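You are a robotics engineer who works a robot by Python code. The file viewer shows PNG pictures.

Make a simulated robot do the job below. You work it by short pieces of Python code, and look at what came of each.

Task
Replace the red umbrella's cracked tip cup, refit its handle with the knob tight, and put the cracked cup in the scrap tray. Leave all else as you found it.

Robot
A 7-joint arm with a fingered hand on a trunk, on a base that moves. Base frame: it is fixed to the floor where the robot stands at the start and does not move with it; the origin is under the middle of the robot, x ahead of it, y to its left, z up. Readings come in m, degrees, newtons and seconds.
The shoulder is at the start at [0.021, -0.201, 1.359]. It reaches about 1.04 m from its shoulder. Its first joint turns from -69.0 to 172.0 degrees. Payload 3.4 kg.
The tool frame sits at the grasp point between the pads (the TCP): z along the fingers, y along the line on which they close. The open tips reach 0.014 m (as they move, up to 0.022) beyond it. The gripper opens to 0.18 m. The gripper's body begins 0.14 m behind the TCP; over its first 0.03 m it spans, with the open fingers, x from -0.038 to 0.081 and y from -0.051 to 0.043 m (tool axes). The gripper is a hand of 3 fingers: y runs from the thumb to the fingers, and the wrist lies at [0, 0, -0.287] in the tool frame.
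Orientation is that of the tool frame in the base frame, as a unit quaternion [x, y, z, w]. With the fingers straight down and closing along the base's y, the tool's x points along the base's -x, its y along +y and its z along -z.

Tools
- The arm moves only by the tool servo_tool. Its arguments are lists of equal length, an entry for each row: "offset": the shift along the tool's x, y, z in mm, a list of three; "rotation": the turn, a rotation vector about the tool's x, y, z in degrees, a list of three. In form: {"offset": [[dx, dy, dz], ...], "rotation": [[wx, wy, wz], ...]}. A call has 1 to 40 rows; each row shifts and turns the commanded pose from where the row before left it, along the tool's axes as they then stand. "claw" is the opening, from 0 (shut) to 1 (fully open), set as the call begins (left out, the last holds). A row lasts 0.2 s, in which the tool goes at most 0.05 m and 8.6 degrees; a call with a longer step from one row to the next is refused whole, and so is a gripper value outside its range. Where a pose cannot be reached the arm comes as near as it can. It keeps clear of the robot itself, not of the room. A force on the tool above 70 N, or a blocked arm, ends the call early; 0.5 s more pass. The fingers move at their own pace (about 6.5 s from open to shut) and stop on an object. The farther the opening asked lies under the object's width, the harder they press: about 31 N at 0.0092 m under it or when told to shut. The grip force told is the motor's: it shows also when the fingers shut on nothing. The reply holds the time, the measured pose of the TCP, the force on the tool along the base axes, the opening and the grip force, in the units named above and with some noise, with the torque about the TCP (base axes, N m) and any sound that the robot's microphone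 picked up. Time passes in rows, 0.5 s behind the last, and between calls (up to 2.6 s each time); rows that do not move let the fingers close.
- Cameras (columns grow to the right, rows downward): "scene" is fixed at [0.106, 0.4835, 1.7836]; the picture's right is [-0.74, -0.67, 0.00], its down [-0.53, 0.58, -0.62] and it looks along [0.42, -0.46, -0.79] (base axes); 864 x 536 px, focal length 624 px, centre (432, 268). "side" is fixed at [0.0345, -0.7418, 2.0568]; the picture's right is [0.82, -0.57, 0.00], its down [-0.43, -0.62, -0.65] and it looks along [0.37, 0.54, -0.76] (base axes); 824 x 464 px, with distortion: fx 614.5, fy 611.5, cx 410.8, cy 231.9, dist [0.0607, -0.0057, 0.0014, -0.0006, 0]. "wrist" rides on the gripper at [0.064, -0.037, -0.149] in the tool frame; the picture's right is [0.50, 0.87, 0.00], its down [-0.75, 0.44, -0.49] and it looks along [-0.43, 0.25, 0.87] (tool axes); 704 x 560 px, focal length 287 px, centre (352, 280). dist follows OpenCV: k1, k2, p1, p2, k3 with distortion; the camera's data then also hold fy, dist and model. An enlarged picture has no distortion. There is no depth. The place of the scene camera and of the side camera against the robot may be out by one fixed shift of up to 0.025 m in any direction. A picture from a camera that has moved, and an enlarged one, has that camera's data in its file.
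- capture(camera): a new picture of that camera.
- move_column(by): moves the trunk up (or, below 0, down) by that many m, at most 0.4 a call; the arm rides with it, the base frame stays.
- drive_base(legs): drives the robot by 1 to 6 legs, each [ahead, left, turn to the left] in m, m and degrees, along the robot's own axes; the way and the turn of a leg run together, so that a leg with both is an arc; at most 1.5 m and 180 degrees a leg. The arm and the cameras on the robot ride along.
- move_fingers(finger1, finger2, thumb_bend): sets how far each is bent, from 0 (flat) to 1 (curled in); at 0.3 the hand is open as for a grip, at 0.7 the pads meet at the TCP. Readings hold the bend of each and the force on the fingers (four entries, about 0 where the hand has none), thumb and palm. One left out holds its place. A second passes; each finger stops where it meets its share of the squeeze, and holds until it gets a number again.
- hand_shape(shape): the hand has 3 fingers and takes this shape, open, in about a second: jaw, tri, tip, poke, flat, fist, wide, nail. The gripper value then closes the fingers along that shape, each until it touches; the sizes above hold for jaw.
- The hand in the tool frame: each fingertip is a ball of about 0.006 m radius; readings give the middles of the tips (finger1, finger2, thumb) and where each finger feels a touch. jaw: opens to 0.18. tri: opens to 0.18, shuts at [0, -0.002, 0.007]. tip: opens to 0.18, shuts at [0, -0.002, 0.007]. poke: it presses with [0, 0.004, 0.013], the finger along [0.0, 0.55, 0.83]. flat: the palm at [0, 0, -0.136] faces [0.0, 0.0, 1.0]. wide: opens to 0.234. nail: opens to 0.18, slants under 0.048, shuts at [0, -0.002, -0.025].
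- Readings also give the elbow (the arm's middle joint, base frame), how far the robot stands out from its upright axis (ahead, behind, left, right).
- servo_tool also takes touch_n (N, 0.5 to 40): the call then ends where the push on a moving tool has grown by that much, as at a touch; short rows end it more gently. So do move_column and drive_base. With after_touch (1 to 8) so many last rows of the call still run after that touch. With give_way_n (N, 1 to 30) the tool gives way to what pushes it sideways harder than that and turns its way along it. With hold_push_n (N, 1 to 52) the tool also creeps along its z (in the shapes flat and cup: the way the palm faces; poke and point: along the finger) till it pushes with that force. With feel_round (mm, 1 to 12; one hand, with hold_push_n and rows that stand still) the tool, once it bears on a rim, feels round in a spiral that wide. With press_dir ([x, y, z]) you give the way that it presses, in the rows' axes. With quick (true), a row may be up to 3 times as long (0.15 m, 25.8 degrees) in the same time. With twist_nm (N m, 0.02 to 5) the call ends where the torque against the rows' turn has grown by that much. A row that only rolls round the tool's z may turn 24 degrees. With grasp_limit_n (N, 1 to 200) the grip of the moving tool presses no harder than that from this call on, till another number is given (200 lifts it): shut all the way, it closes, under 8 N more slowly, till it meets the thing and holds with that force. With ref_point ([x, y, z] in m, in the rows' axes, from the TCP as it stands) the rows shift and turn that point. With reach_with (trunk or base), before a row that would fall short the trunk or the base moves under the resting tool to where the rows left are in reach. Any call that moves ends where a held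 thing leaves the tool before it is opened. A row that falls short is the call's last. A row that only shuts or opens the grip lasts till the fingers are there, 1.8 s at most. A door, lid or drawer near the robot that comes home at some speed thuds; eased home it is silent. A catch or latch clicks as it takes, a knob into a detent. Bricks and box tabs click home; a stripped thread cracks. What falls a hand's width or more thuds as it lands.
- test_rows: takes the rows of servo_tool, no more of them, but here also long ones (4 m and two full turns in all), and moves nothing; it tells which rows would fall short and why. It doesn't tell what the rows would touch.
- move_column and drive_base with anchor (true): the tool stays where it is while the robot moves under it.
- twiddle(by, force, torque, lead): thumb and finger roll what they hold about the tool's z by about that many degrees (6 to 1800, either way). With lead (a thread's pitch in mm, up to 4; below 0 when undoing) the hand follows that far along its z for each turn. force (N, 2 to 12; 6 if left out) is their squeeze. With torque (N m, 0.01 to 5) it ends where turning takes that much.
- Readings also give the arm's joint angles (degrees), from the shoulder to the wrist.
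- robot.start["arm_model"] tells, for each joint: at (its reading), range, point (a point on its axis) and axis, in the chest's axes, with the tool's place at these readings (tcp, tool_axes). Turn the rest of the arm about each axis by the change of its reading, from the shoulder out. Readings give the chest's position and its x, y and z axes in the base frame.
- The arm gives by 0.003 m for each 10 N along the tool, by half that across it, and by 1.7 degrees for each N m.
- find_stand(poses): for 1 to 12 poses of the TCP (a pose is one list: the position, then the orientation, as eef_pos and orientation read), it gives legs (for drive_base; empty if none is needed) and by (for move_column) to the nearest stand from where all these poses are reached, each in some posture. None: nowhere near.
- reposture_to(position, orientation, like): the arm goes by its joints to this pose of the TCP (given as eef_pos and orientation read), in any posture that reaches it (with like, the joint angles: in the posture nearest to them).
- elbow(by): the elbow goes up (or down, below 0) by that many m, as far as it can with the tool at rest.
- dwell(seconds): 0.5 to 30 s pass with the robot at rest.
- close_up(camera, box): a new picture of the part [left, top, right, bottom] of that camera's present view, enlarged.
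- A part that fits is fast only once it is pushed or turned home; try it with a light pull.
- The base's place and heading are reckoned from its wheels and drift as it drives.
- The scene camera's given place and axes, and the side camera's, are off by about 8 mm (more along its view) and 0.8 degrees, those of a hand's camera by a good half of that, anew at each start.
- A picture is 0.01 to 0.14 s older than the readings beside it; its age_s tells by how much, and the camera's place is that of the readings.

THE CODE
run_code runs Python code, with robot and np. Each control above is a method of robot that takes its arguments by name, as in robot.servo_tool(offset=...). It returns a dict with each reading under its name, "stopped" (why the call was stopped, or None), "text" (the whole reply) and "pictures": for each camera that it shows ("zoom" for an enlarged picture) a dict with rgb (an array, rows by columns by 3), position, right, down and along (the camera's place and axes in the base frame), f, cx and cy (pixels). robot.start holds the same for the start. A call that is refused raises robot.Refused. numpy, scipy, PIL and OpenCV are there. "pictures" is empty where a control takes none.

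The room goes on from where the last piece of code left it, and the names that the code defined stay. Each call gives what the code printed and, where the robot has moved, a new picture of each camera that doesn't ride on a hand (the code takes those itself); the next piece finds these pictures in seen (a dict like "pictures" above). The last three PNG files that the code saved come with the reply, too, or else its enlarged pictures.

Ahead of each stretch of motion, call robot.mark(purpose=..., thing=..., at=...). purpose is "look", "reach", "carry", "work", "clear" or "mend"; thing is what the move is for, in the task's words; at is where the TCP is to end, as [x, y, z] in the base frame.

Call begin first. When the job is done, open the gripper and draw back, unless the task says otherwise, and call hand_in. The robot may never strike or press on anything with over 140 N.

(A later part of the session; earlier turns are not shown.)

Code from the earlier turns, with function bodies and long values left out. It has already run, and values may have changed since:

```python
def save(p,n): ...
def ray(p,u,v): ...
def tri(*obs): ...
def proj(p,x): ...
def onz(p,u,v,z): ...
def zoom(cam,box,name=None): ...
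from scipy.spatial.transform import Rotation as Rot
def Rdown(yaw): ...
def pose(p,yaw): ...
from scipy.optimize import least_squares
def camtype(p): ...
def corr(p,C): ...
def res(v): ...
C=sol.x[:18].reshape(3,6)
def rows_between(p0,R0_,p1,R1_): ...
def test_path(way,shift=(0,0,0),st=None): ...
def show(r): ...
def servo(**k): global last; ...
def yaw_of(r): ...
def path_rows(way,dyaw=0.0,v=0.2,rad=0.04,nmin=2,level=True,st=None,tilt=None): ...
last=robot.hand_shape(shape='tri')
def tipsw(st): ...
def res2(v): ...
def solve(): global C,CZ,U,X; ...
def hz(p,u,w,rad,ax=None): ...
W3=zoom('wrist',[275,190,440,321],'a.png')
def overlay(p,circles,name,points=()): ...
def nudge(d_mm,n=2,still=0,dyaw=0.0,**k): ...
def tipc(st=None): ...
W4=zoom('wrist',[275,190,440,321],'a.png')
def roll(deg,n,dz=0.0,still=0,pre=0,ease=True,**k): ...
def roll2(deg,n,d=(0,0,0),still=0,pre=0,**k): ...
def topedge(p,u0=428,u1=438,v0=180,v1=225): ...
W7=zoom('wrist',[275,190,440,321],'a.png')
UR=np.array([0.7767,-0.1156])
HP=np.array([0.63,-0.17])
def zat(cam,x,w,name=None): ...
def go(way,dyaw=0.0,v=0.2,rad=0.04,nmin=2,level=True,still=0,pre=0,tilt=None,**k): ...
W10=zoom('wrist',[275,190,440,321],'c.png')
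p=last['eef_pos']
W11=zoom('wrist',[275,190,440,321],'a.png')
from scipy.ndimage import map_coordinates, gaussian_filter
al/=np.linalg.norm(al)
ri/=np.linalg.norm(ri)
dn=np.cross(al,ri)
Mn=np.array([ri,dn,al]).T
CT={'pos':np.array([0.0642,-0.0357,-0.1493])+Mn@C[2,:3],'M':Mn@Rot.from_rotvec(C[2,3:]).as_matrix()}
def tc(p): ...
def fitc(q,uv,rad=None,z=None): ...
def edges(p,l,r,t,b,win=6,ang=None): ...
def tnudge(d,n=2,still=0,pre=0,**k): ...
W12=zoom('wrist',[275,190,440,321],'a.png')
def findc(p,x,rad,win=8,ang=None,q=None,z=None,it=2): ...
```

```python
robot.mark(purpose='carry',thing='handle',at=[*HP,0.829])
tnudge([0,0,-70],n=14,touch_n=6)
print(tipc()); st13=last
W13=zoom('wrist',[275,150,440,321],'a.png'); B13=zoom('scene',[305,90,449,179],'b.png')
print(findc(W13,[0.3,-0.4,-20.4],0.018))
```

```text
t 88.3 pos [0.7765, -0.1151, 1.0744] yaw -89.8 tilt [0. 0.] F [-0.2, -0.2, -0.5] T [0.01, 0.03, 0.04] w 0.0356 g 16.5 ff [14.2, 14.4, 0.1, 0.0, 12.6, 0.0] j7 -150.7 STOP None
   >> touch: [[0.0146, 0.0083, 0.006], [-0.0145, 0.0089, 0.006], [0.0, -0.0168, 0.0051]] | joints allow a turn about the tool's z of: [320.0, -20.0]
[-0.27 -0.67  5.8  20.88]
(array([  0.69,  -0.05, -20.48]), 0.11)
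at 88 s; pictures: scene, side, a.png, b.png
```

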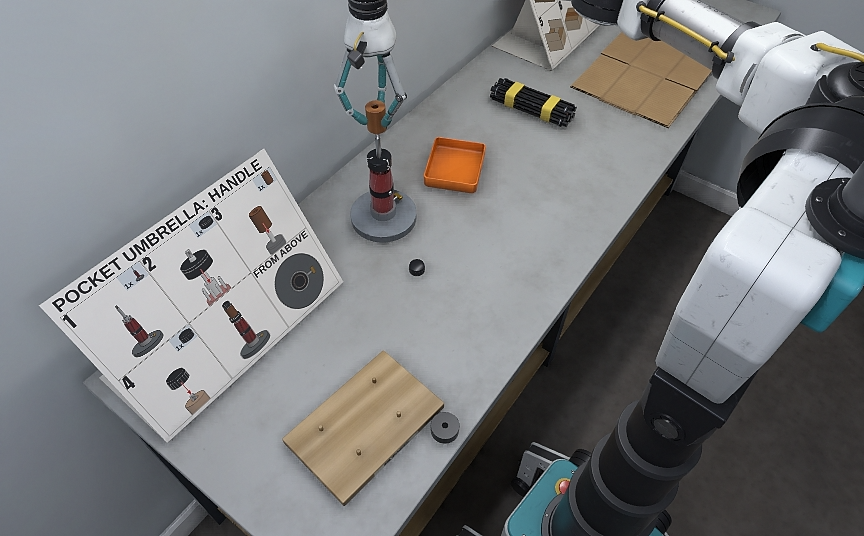

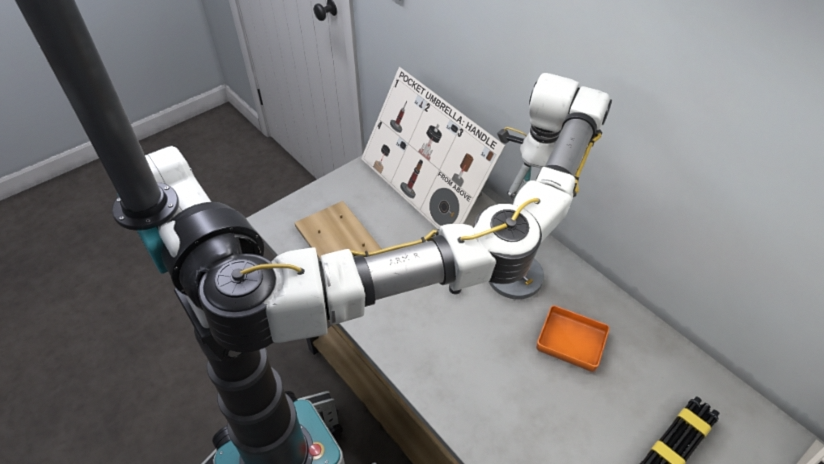

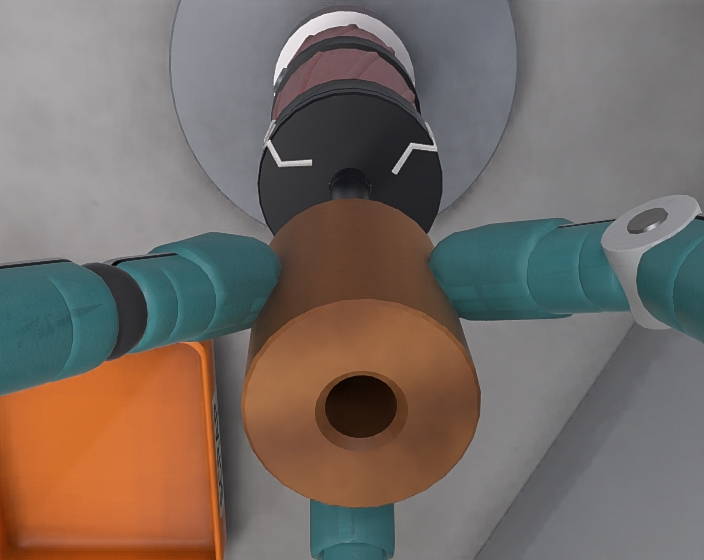

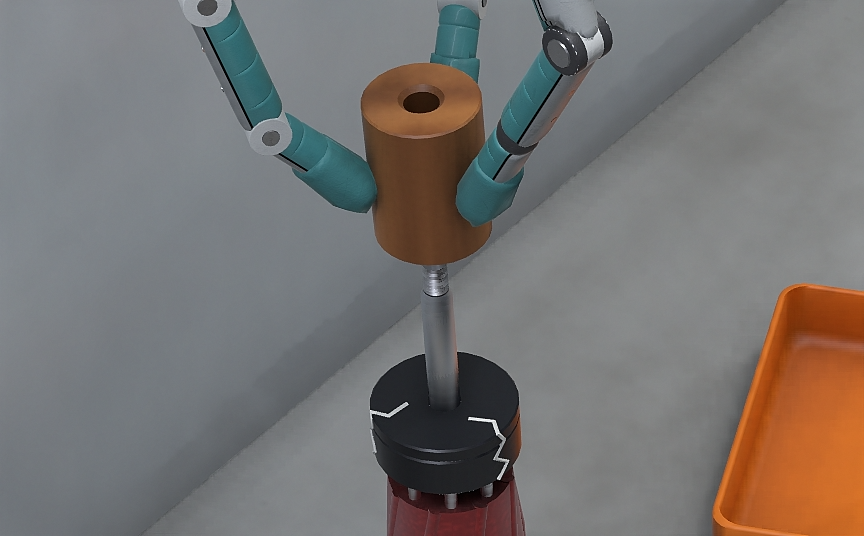

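```python
print('cup from ref',findc(W13,[0,0,98.7],0.0239,ang=np.arange(-30-110,-30+110,6)))
go([[0.70,-0.145,1.085],[*HP,1.04],[*HP,0.838]],v=0.2,rad=0.06)
servo(offset=[[0,0,2]]*2+[[0,0,1.0]]*10,rotation=[[0,0,0]]*12,touch_n=2.5)
print(tipc()); stH=last
W14=zoom('wrist',[275,190,440,321],'a.png'); K3=zat('scene',[*HP,0.83],144,'c.png')
print(findc(W14,[0.3,-0.4,-20.4],0.018))
```

```text
cup from ref (array([ 0.58, -0.08, 97.07]), 0.18)
t 91.8 pos [0.63, -0.1688, 0.8377] yaw -89.8 tilt [0.16 0.16] F [0.1, 1.2, 0.1] T [0.02, 0.03, 0.01] w 0.0353 g 15.1 ff [13.5, 13.8, 0.0, 0.0, 10.7, 0.0] j7 -137.2 STOP None
   >> touch: [[0.0144, 0.0094, 0.0059], [-0.0152, 0.0083, 0.0062], [-0.0001, -0.0162, 0.0063]] | joints allow a turn about the tool's z of: [320.0, -30.0]
t 94.5 pos [0.6297, -0.1695, 0.8282] yaw -89.8 tilt [0.16 0.16] F [-0.7, 0.5, 0.7] T [0.03, 0.02, 0.05] w 0.0356 g 13.7 ff [12.3, 12.2, 0.0, 0.0, 9.6, 0.0] j7 -137.8 STOP stopped in row 11: the force on the tool changed by as much as was asked; the commanded pose now lies on the row's line, as far along as the tool got
   >> touch: [[0.0148, 0.0088, 0.006], [-0.0146, 0.0082, 0.0053], [0.0, -0.018, 0.0063]] | joints allow a turn about the tool's z of: [320.0, -30.0] | stopped in row 11: the force on the tool changed by as much as was asked; the commanded pose now lies on the row's line, as far along as the tool got
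[ 0.95 -0.35  5.87 20.99]
(array([  0.9 ,  -1.2 , -20.84]), 0.07)
at 94 s; pictures: scene, side, a.png, c.png
```

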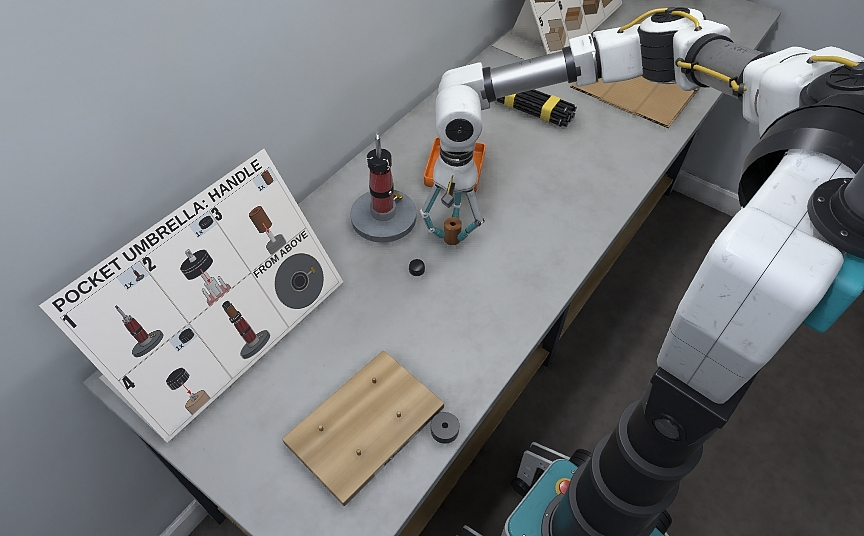

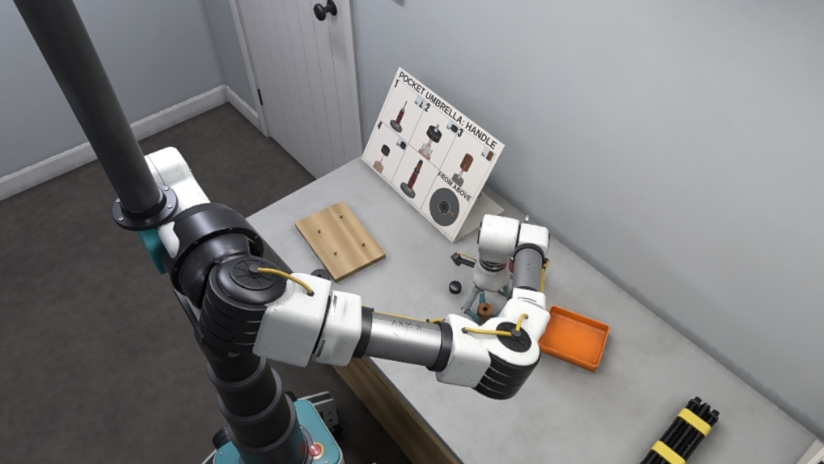

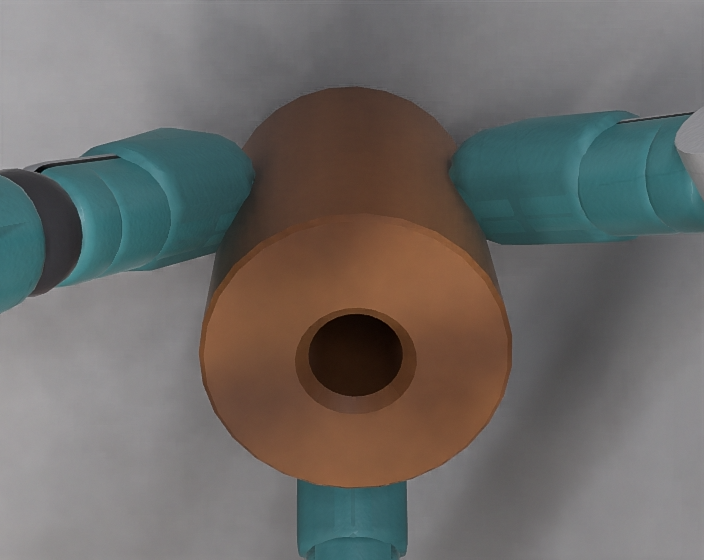

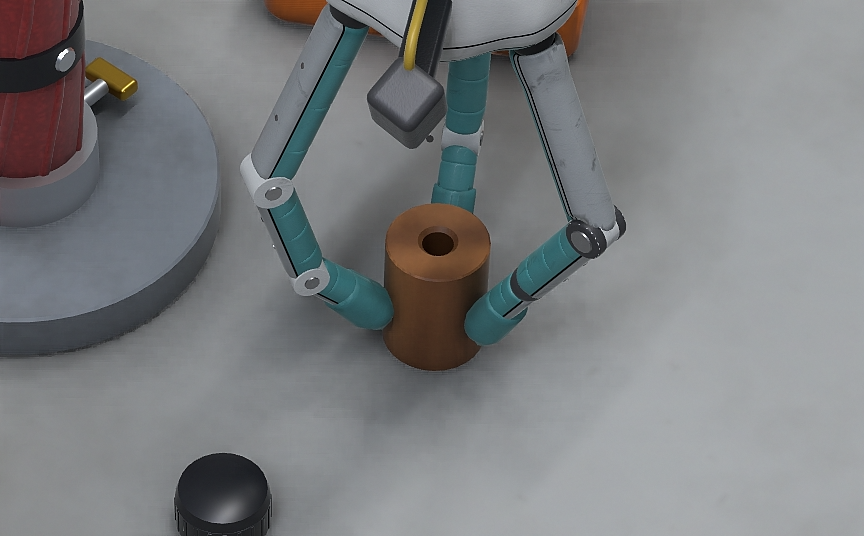

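```python
robot.mark(purpose='clear',thing='handle',at=[0.630,-0.1695,0.828])
servo(offset=[[0,0,0]],rotation=[[0,0,0]],claw=0.048/0.18)
stH2=last; W15=zoom('wrist',[275,190,440,321]); hloc=findc(W15,[0.9,-1.2,-20.8],0.018); print(hloc)
robot.mark(purpose='reach',thing='cracked tip cup',at=[*UR,0.974])
p=last['eef_pos']
go([[p[0],p[1],1.09],[*UR,1.10],[*UR,0.974]],v=0.2,rad=0.045,claw=0.066/0.18)
print(tipc()); st16=last
W16=zoom('wrist',[255,170,460,333],'a.png'); B16=zoom('scene',[305,100,449,189],'b.png')
print(findc(W16,[0,0,-2],0.0239,win=22))
```

```text
t 95.8 pos [0.6311, -0.1687, 0.8285] yaw -89.8 tilt [0.16 0.16] F [-0.6, -0.7, 0.2] T [0.01, 0.01, 0.03] w 0.0474 g 0.1 ff [0.1, 0.1, 0.0, 0.1, 0.0, 0.0] j7 -137.6 STOP None
   >> mean force: [0.01, -0.19, 0.35] | joints allow a turn about the tool's z of: [320.0, -30.0]
(array([  0.33,  -0.88, -21.13]), 0.06)
t 100.4 pos [0.7777, -0.1161, 0.9748] yaw -89.8 tilt [0.16 0.16] F [0.2, -0.4, 0.3] T [-0.04, 0.01, 0.0] w 0.0657 g 0.0 ff [0.0, 0.0, 0.1, 0.0, 0.0, 0.1] j7 -152.1 STOP None
   >> joints allow a turn about the tool's z of: [320.0, -20.0]
[ 0.26  0.9   7.23 39.3 ]
(array([ 1.22, -0.78, -2.54]), 0.09)
at 100 s; pictures: scene, side, a.png, b.png
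```

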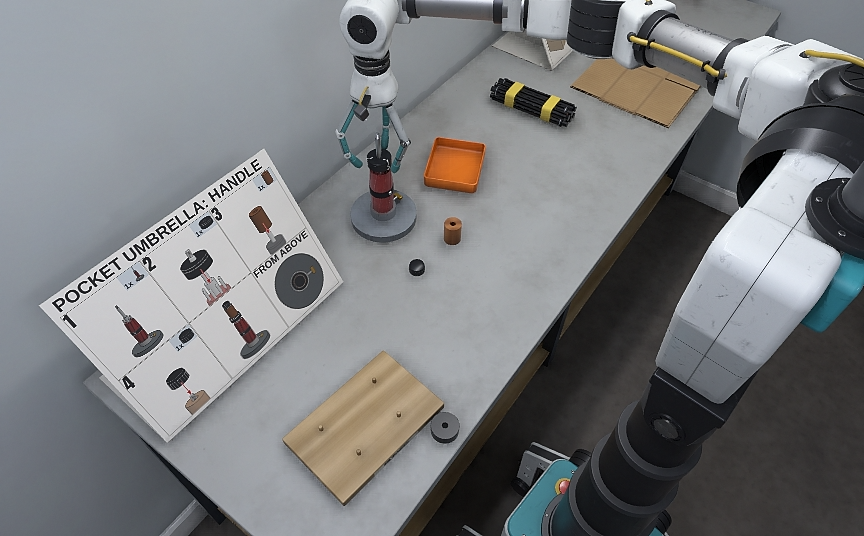

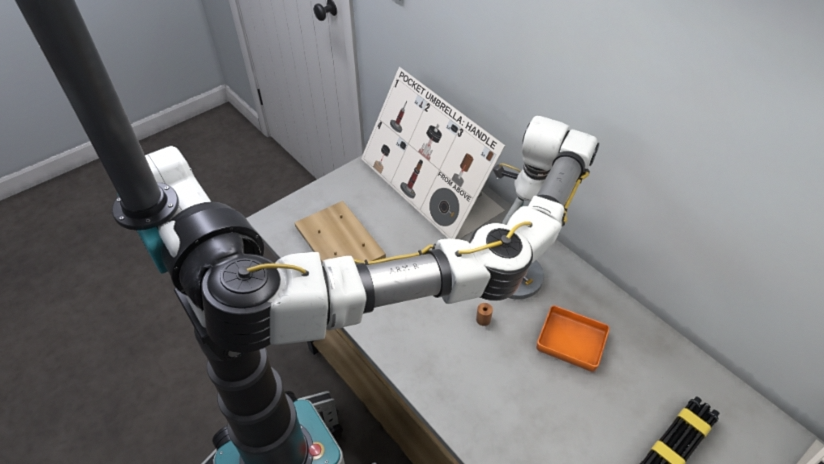

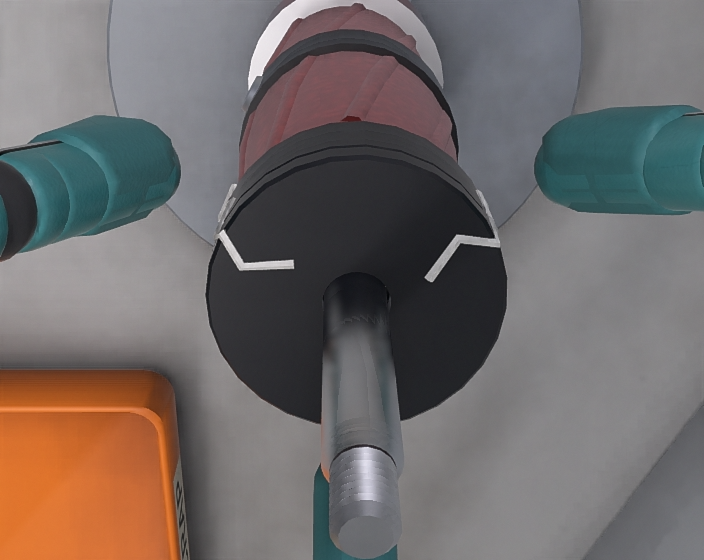

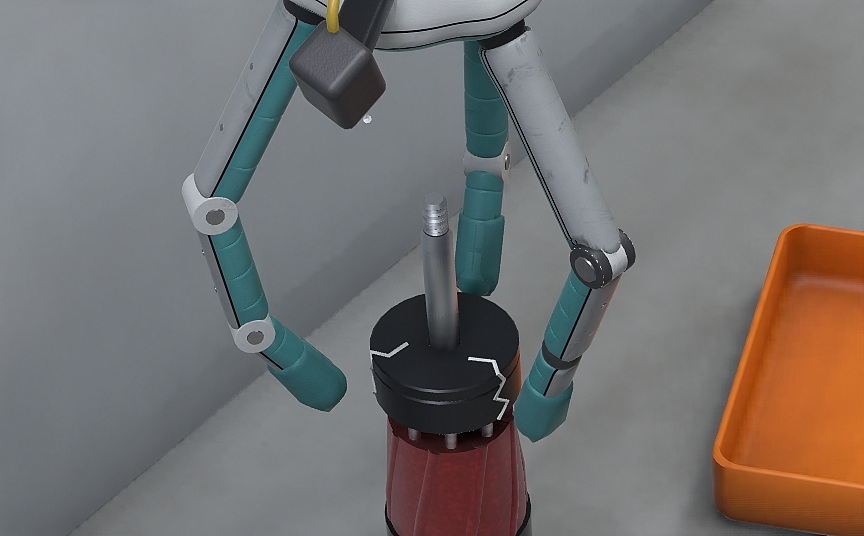

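```python
tnudge([0.9,-0.3,0],n=2,still=4,claw=0.0435/0.18)
W17=zoom('wrist',[255,170,460,333],'c.png'); print(tipc(),findc(W17,[0.3,-0.4,-3],0.0239,win=8)); st17=last
if last['grasp_force']>6:
    robot.mark(purpose='carry',thing='cracked tip cup',at=[0.759,-0.331,0.822])
    tnudge([0,0,-90],n=18,touch_n=6)
    st18=last
    W18=zoom('wrist',[255,150,460,313],'a.png'); B18=zoom('scene',[305,90,449,179],'b.png')
    print(findc(W18,[0.3,-0.4,-3],0.0239,win=8))
```

```text
t 102.7 pos [0.7775, -0.1157, 0.9746] yaw -89.8 tilt [0.16 0.16] F [0.2, -0.8, 0.6] T [0.01, 0.0, 0.02] w 0.0455 g 6.2 ff [5.8, 5.8, 0.1, 0.0, 4.1, 0.0] j7 -152.1 STOP None
   >> mean force: [0.14, -0.11, 0.16] | touch: [[0.0196, 0.0128, 0.0068], [-0.0191, 0.0131, 0.0063], [-0.0001, -0.0234, 0.0066]] | joints allow a turn about the tool's z of: [320.0, -20.0]
[-0.05  0.61  6.27 27.61] (array([ 0.83, -0.58, -2.94]), 0.13)
t 107.0 pos [0.7758, -0.1144, 1.0641] yaw -89.8 tilt [0.16 0.  ] F [-0.2, -0.2, -0.6] T [-0.01, -0.01, -0.01] w 0.0461 g 8.5 ff [7.2, 7.3, 0.0, 0.0, 4.6, 0.0] j7 -150.7 STOP None
   >> touch: [[0.0195, 0.0127, 0.0066], [-0.02, 0.0138, 0.0057], [-0.0001, -0.0221, 0.0062]] | joints allow a turn about the tool's z of: [320.0, -20.0]
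(array([ 1.21,  0.24, -3.29]), 0.1)
at 107 s; pictures: scene, side, c.png, a.png, b.png
```

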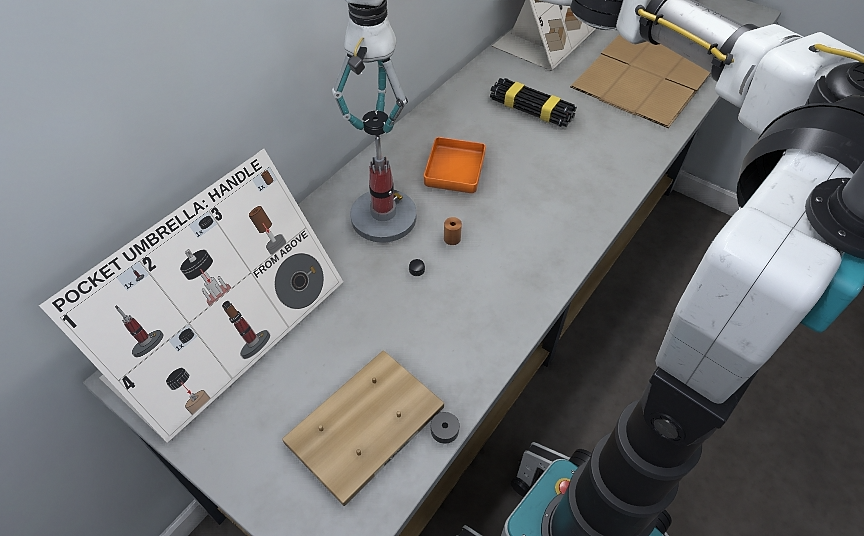

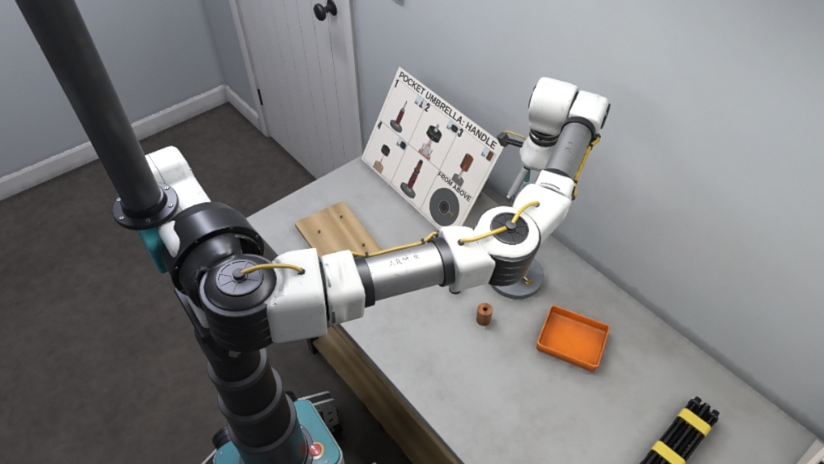

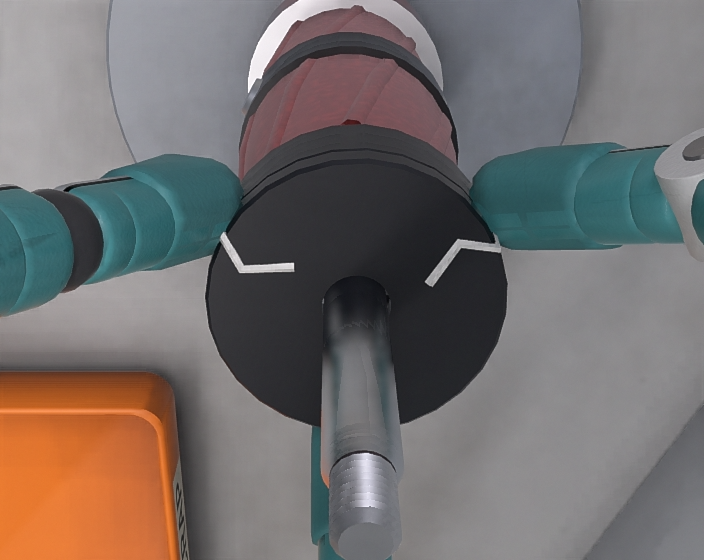

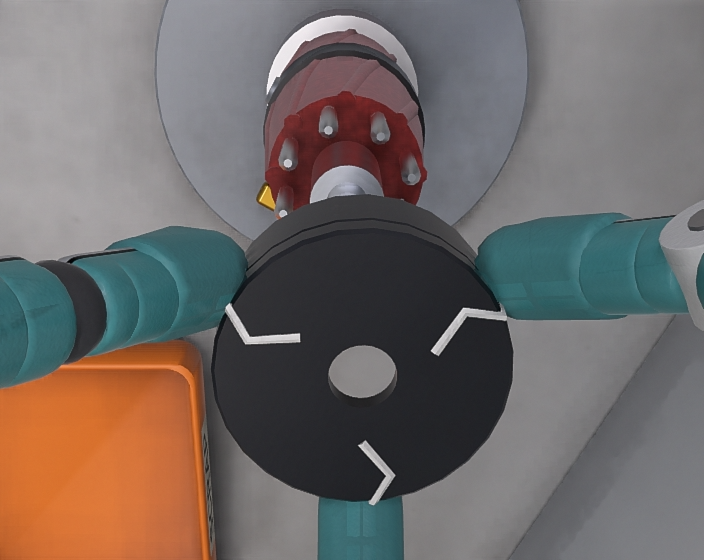

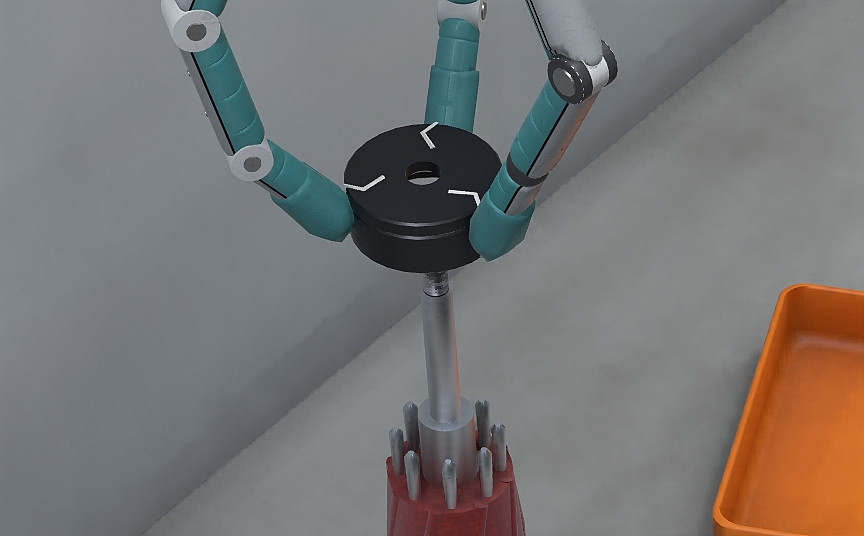

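```python
TP=np.array([0.7515,-0.338])
robot.mark(purpose='carry',thing='cracked tip cup',at=[*TP,0.821])
go([[0.768,-0.20,1.075],[*TP,1.0],[*TP,0.831]],dyaw=-30,v=0.2,rad=0.07)
if not last['stopped']:
    servo(offset=[[0,0,2]]*3+[[0,0,1.0]]*10,rotation=[[0,0,0]]*13,touch_n=2.5)
W19=zoom('wrist',[200,110,510,357],'a.png'); K4=zat('scene',[*TP,0.83],144,'c.png')
print(findc(W19,[0.8,-0.4,-3],0.0239,win=8))
```

```text
t 110.9 pos [0.7519, -0.3388, 0.8304] yaw -120.0 tilt [0.1  0.06] F [0.5, -1.0, -0.5] T [0.01, 0.0, 0.01] w 0.0455 g 7.5 ff [7.9, 7.8, 0.1, 0.1, 4.0, 0.1] j7 -144.2 STOP None
   >> touch: [[0.0198, 0.0138, 0.0069], [-0.0204, 0.0128, 0.0062], [0.0005, -0.0226, 0.0053]] | joints allow a turn about the tool's z of: [320.0, -20.0]
t 113.1 pos [0.75, -0.3385, 0.821] yaw -120.0 tilt [-0.06  0.1 ] F [0.4, -0.2, 0.5] T [0.01, -0.01, -0.01] w 0.0458 g 8.1 ff [7.1, 6.6, 0.0, 0.0, 3.6, 0.0] j7 -144.7 STOP stopped in row 9: the force on the tool changed by as much as was asked; the commanded pose now lies on the row's line, as far along as the tool got
   >> touch: [[0.0196, 0.0137, 0.0062], [-0.0199, 0.013, 0.0057], [0.0004, -0.0216, 0.0058]] | joints allow a turn about the tool's z of: [320.0, -20.0] | stopped in row 9: the force on the tool changed by as much as was asked; the commanded pose now lies on the row's line, as far along as the tool got
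(array([ 0.14,  0.9 , -1.71]), 0.2)
at 113 s; pictures: scene, side, a.png, c.png
```

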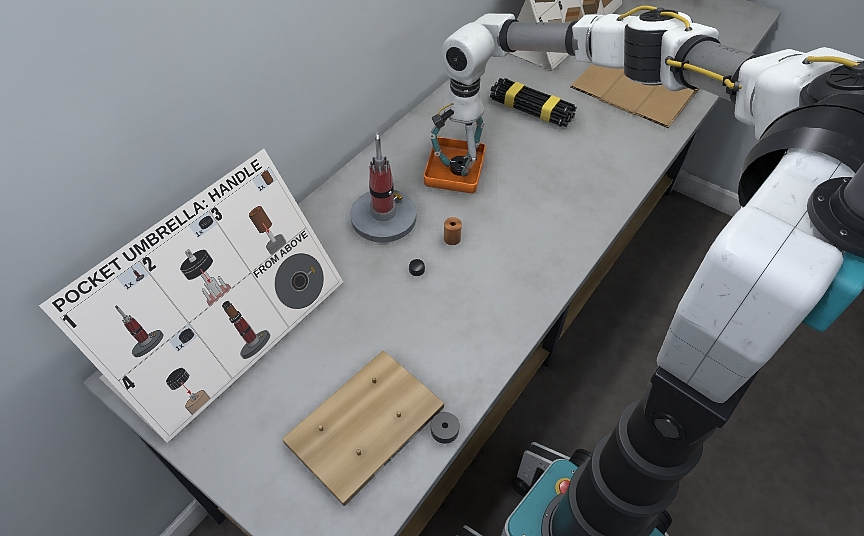

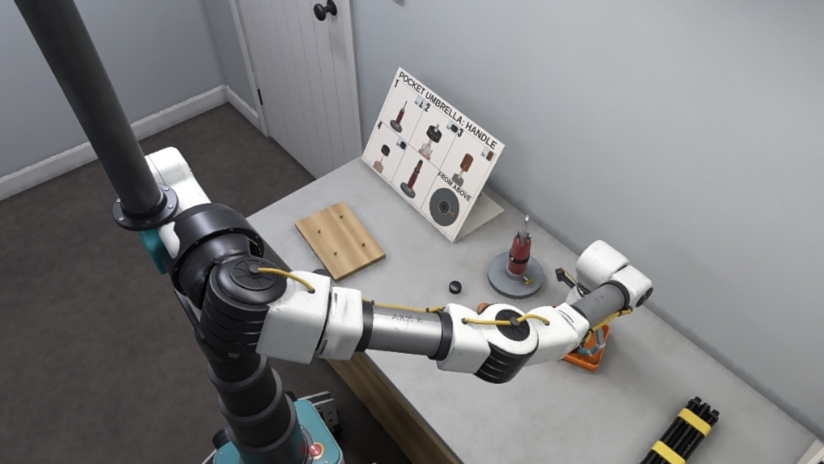

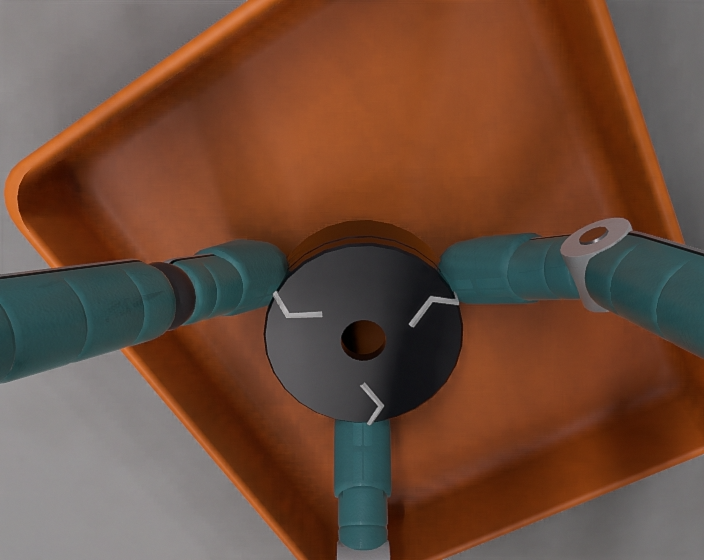

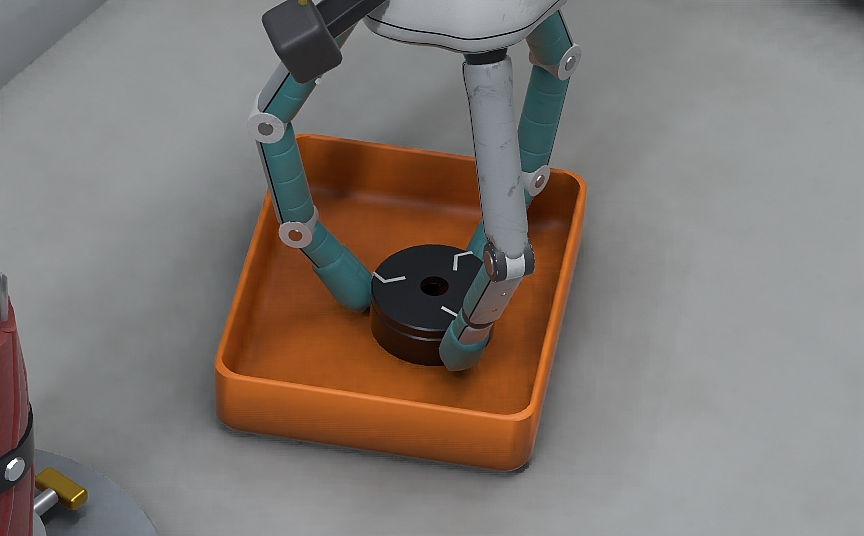

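```python
robot.mark(purpose='clear',thing='cracked tip cup',at=[0.750,-0.3385,0.821])
servo(offset=[[0,0,0]],rotation=[[0,0,0]],claw=0.057/0.18)
p=last['eef_pos']; SP=np.array([0.364,0.159])
way=[[p[0],p[1],0.95],[0.57,-0.19,0.96],[*SP,0.94],[*SP,0.858]]
O,W=path_rows(way,dyaw=30,v=0.22,rad=0.06)
t=robot.test_rows(offset=[list(map(float,o)) for o in O],rotation=[list(map(float,o)) for o in W])['text']; print(t)
if t.startswith('every row'):
    robot.mark(purpose='reach',thing='new tip cup',at=[*SP,0.818])
    go(way,dyaw=30,v=0.22,rad=0.06,claw=0.062/0.18)
    print(last['joint angles']); st20=last
    W20=zoom('wrist',[255,130,460,293],'a.png'); K5=zat('scene',[*SP,0.83],144,'c.png')
    print(findc(W20,[0,0,37],0.0239,win=25))
```

```text
t 114.3 pos [0.7498, -0.3387, 0.8206] yaw -120.0 tilt [-0.06  0.1 ] F [0.1, -0.2, 0.0] T [-0.02, 0.03, -0.01] w 0.0564 g 0.0 ff [0.0, 0.0, 0.1, 0.1, 0.0, 0.0] j7 -144.7 STOP None
   >> mean force: [0.4, 0.0, 0.55] | joints allow a turn about the tool's z of: [320.0, -20.0]
every row is in reach
fingertips at the last pose, as now bent (base frame): [[0.383, 0.189, 0.852], [0.382, 0.13, 0.853], [0.331, 0.16, 0.853]]
t 120.5 pos [0.3655, 0.1603, 0.8619] yaw -90.3 tilt [-0.32  0.  ] F [0.4, -0.1, -0.4] T [-0.01, -0.01, 0.02] w 0.0613 g 0.0 ff [0.0, 0.0, 0.0, 0.1, 0.0, 0.1] j7 -81.5 STOP None
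   >> joints allow a turn about the tool's z of: [280.0, -90.0]
[63.2, 2.1, -96.5, 98.2, -117.6, 87.1, -81.5]
(array([ 1.07,  1.54, 41.99]), 0.2)
at 121 s; pictures: scene, side, a.png, c.png
```

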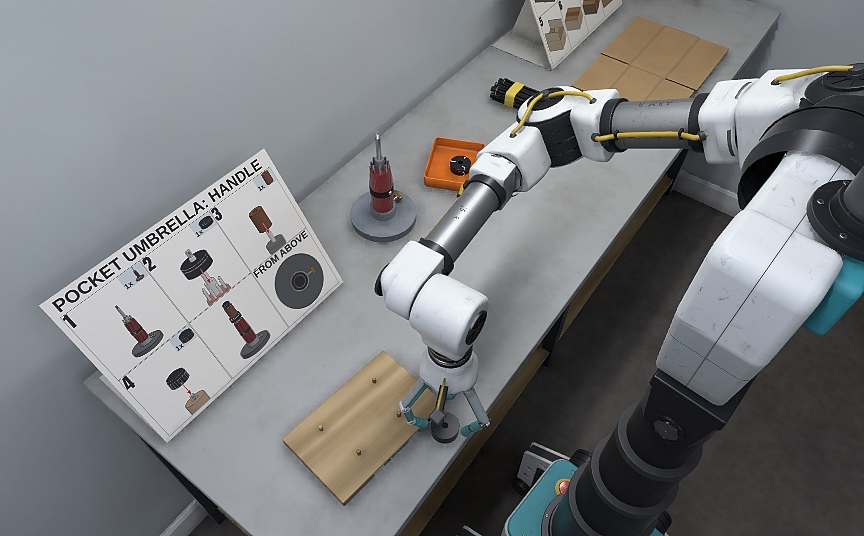

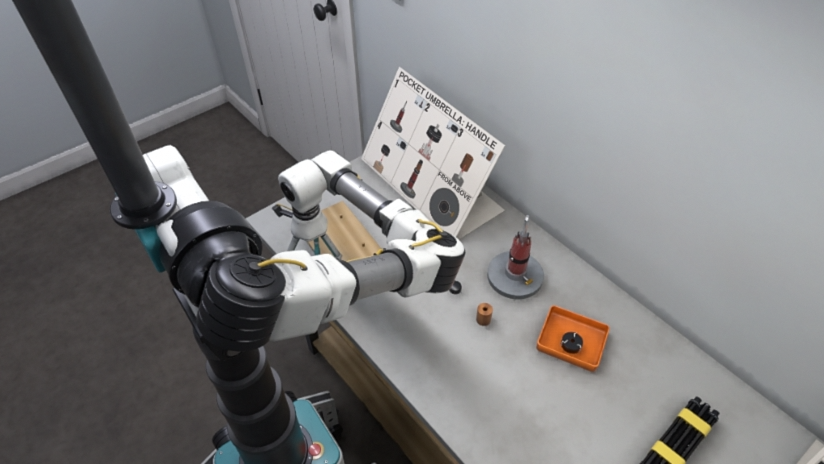

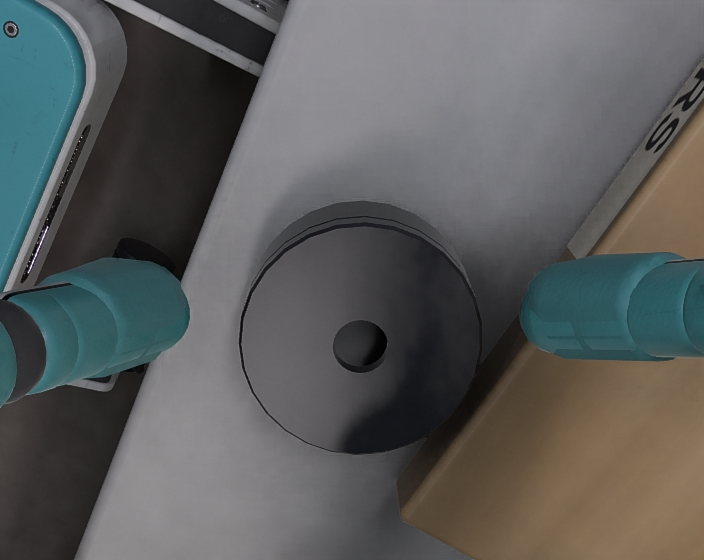

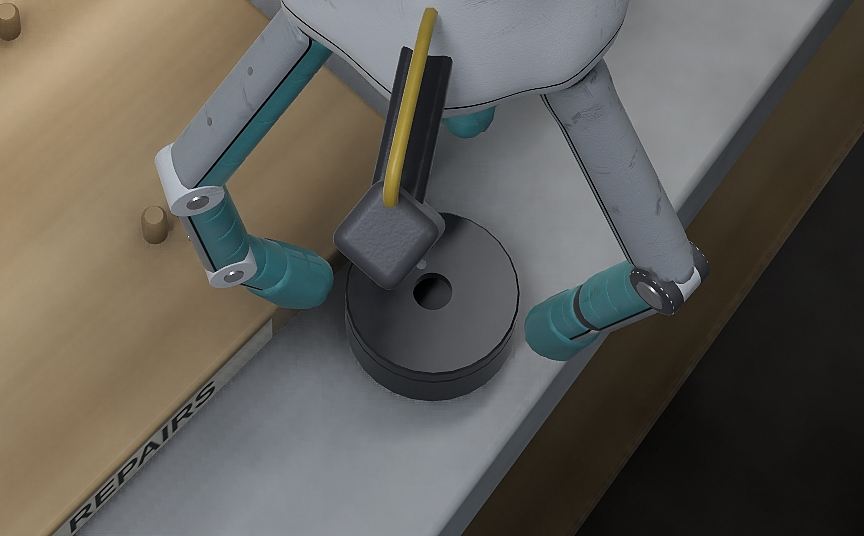

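```python
q=tc(W20)
for z in (0.043,0.045): print('top corner',onz(q,402,518,z)*1000,'top edge',onz(q,704,97,z)*1000)
print('bottom',onz(q,397,481,0.061)*1000,onz(q,567,246,0.061)*1000,onz(q,704,55,0.061)*1000)
print(fitc(q,edges(W20,333,387,320,373,3),z=0.042), findc(W20,[1,1.5,42],0.0239,win=4))
print(last['fingertips'])
```

```text
top corner [-28.9057  29.8399  43.    ] top edge [70.6855 30.3179 43.    ]
top corner [-29.8432  30.5645  45.    ] top edge [70.8117 31.0475 45.    ]
bottom [-29.3342  29.9683  61.    ] [35.4289 31.3071 61.    ] [77.516  31.9876 61.    ]
(array([0.94, 1.27, 5.48]), 0.11) (array([ 0.96,  1.38, 41.94]), 0.24)
[[0.0323, 0.0195, 0.0084], [-0.0317, 0.019, 0.0066], [0.0001, -0.0366, 0.0066]]
at 121 s; pictures: none, as the robot has not moved
```

```python
O=[[0.35,0.1,4],[0.35,0.1,9],[0.2,0.1,9],[0,0,7],[0,0,5],[0,0,4],[0,0,3],[0,0,2]]
servo(offset=O,rotation=[[0,0,0]]*len(O),claw=0.055/0.18,touch_n=3)
W21=zoom('wrist',[255,170,460,333],'a.png'); K6=zat('scene',[*SP,0.83],144,'c.png')
c=findc(W21,[0,1,-1],0.0239,win=12); print(c,tipc())
if not last['stopped'] and np.linalg.norm(c[0][:2])<3:
    tnudge([c[0][0]-0.4,c[0][1]+0.2,0],n=2,still=3,claw=0.042/0.18)
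    W22=zoom('wrist',[255,170,460,333],'b.png'); print(findc(W22,[0.4,0,-1.5],0.0239,win=8),tipc())
```

```text
t 123.2 pos [0.3657, 0.1598, 0.818] yaw -90.3 tilt [-0.32  0.  ] F [-0.7, -0.7, 0.7] T [0.0, -0.02, 0.02] w 0.054 g 0.1 ff [0.0, 0.0, 0.1, 0.0, 0.0, 0.0] j7 -83.2 STOP None
   >> joints allow a turn about the tool's z of: [290.0, -90.0]
(array([ 0.15,  1.43, -1.85]), 0.23) [-0.26 -0.11  7.2  33.69]
t 125.7 pos [0.3655, 0.1592, 0.8174] yaw -90.3 tilt [-0.32  0.  ] F [-0.4, -0.3, -0.3] T [-0.02, -0.01, -0.03] w 0.0429 g 0.1 ff [3.0, 2.5, 0.0, 0.0, 1.1, 0.0] j7 -83.4 STOP None
   >> mean force: [0.06, 0.27, -0.06] | touch: [[0.0204, 0.0128, 0.0076], [-0.0201, 0.0123, 0.0068], [-0.0002, -0.022, 0.0067]] | joints allow a turn about the tool's z of: [290.0, -90.0]
(array([-0.26,  0.52, -1.96]), 0.22) [ 0.35  0.06  6.7  28.97]
at 126 s; pictures: scene, side, a.png, c.png, b.png
```

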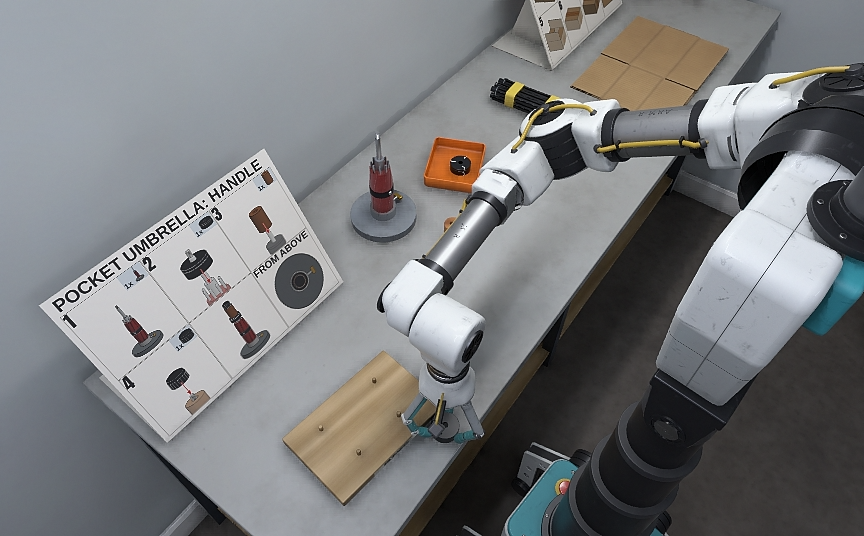

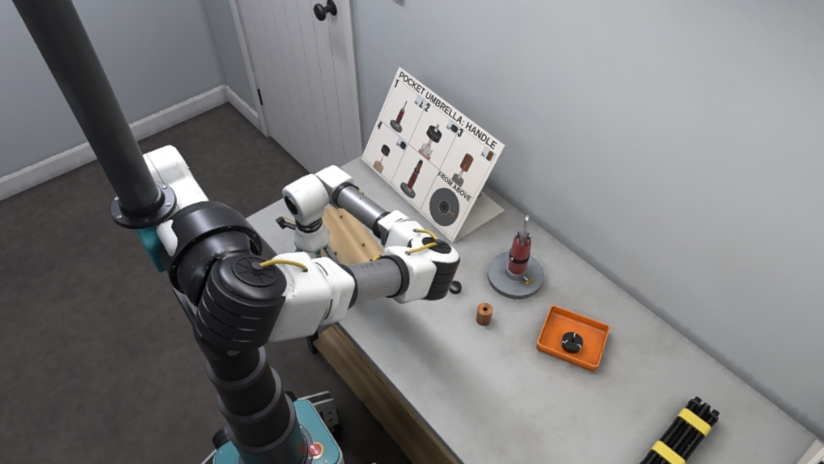

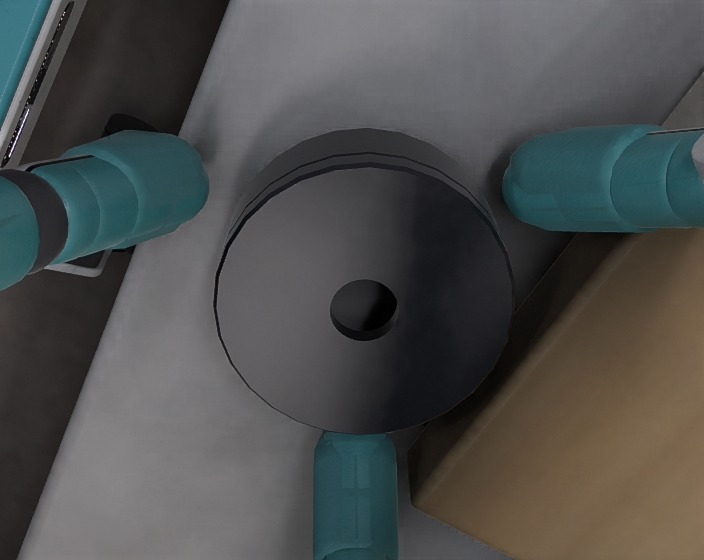

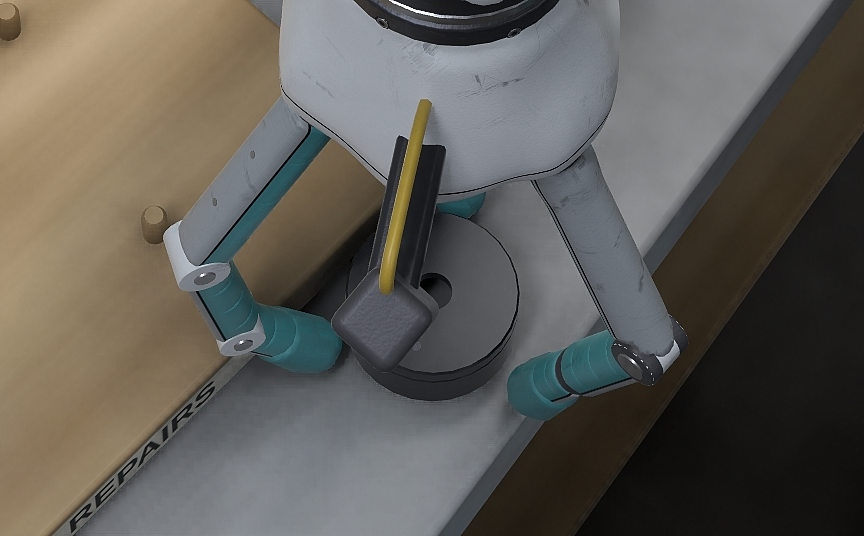

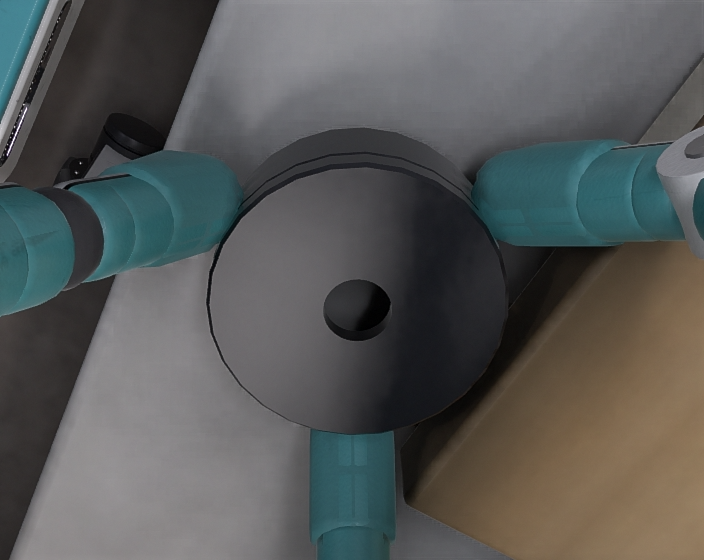

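```python
servo(offset=[[0,0,0]],rotation=[[0,0,0]],claw=0.0385/0.18)
W22=zoom('wrist',[255,170,460,333],'b.png'); print(findc(W22,[0.4,0,-1.5],0.0239,win=8),tipc())
```

```text
t 126.6 pos [0.3657, 0.1591, 0.8173] yaw -90.3 tilt [-0.32  0.  ] F [-0.1, 0.8, -0.2] T [0.0, 0.01, -0.01] w 0.0429 g 16.6 ff [14.5, 14.7, 0.0, 0.0, 14.2, 0.0] j7 -83.4 STOP None
   >> mean force: [-0.06, 0.08, -0.18] | touch: [[0.0198, 0.0132, 0.0069], [-0.0208, 0.0118, 0.0068], [-0.0003, -0.021, 0.0065]] | joints allow a turn about the tool's z of: [290.0, -90.0]
(array([ 1.68,  0.03, -5.23]), 0.25) [ 1.06  1.45  6.83 27.19]
at 127 s; pictures: scene, side, b.png
```

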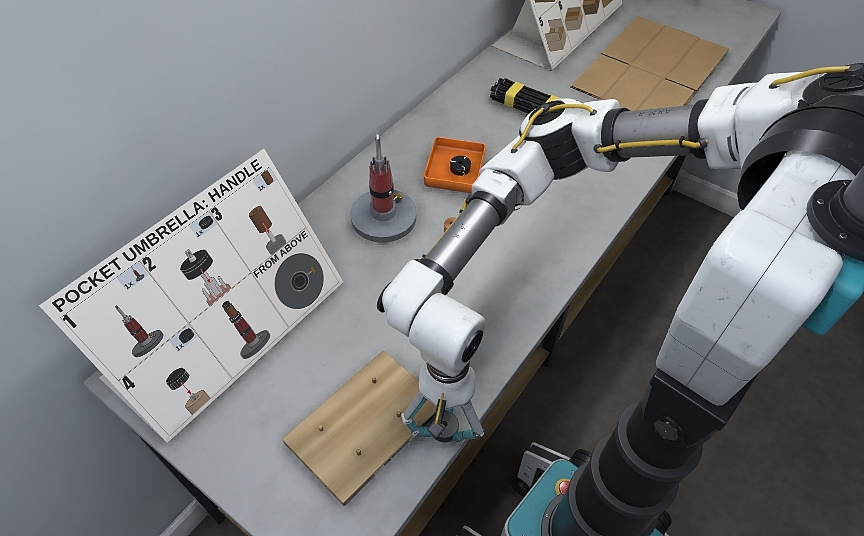

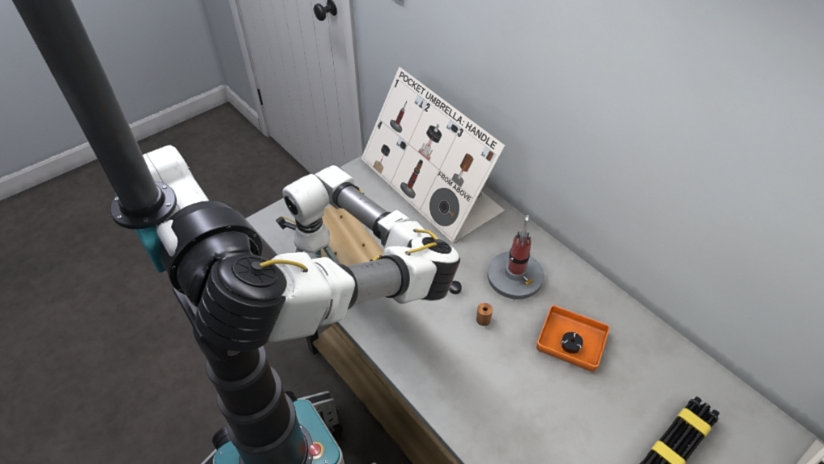

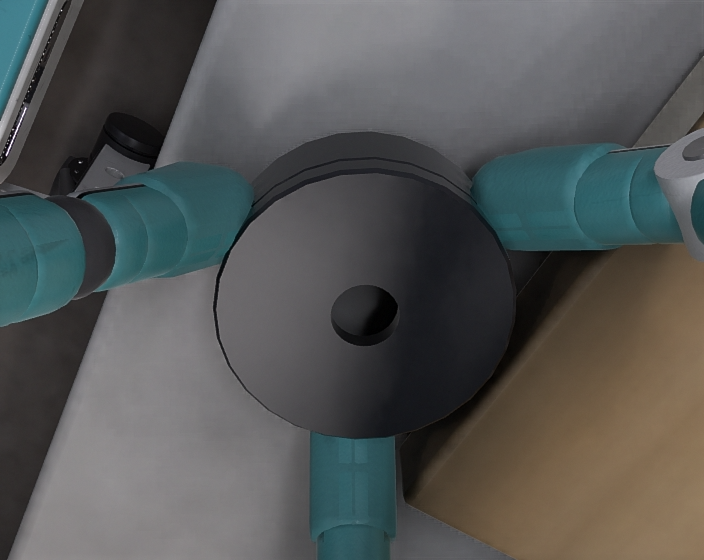

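```python
robot.mark(purpose='carry',thing='new tip cup',at=[*UR,0.973])
p=last['eef_pos']
go([[p[0]-0.002,p[1],0.92],[0.64,-0.025,1.09],[*UR,1.10],[*UR,1.068]],v=0.2,rad=0.05)
st23=last
W23=zoom('wrist',[255,150,460,313],'a.png'); B23=zoom('scene',[305,90,449,179],'b.png'); W23b=zoom('wrist',[285,110,430,225],'c.png')
print(findc(W23,[0.5,1,-3],0.0239,win=8),tipc())
for W_,st in ((W18,st18),(W23,st23),(W23b,st23),(W13,st13)):
    zz=st['eef_pos'][2]-0.8186
    print('base',findc(W_,[0,0,zz*1000],0.0697,win=10,ang=None if W_ is W23b else np.r_[np.arange(35,100,4),np.arange(200,265,4)]))
```

```text
t 133.0 pos [0.7792, -0.112, 1.0687] yaw -90.1 tilt [0.24 0.08] F [0.6, 0.4, 0.9] T [0.0, 0.05, -0.03] w 0.0422 g 12.7 ff [12.9, 12.7, 0.1, 0.0, 8.6, 0.0] j7 -150.6 STOP None
   >> touch: [[0.0195, 0.0138, 0.0074], [-0.0204, 0.0124, 0.0075], [-0.0003, -0.0212, 0.0071]] | joints allow a turn about the tool's z of: [320.0, -20.0]
(array([ 0.68,  1.68, -3.76]), 0.09) [-0.3   2.69  6.7  27.29]
numpy/_core/fromnumeric.py:3860: RuntimeWarning: Mean of empty slice.
  return _methods._mean(a, axis=axis, dtype=dtype,
numpy/_core/_methods.py:144: RuntimeWarning: invalid value encountered in scalar divide
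  ret = ret.dtype.type(ret / rcount)
Traceback (most recent call last):
  File "code37", line 10, in <module>
    print('base',findc(W_,[0,0,zz*1000],0.0697,win=10,ang=None if W_ is W23b else np.r_[np.arange(35,100,4),np.arange(200,265,4)]))
                 ~~~~~^^^^^^^^^^^^^^^^^^^^^^^^^^^^^^^^^^^^^^^^^^^^^^^^^^^^^^^^^^^^^^^^^^^^^^^^^^^^^^^^^^^^^^^^^^^^^^^^^^^^^^^^^^^^
  File "code27", line 17, in findc
    r=fitc(q,out,rad,z); x=r[0]/1000
  File "code26", line 13, in fitc
    c=onz(q,*np.mean(uv,axis=0),z0)
TypeError: Value after * must be an iterable, not numpy.float64
at 133 s; pictures: scene, side, a.png, b.png, c.png
```

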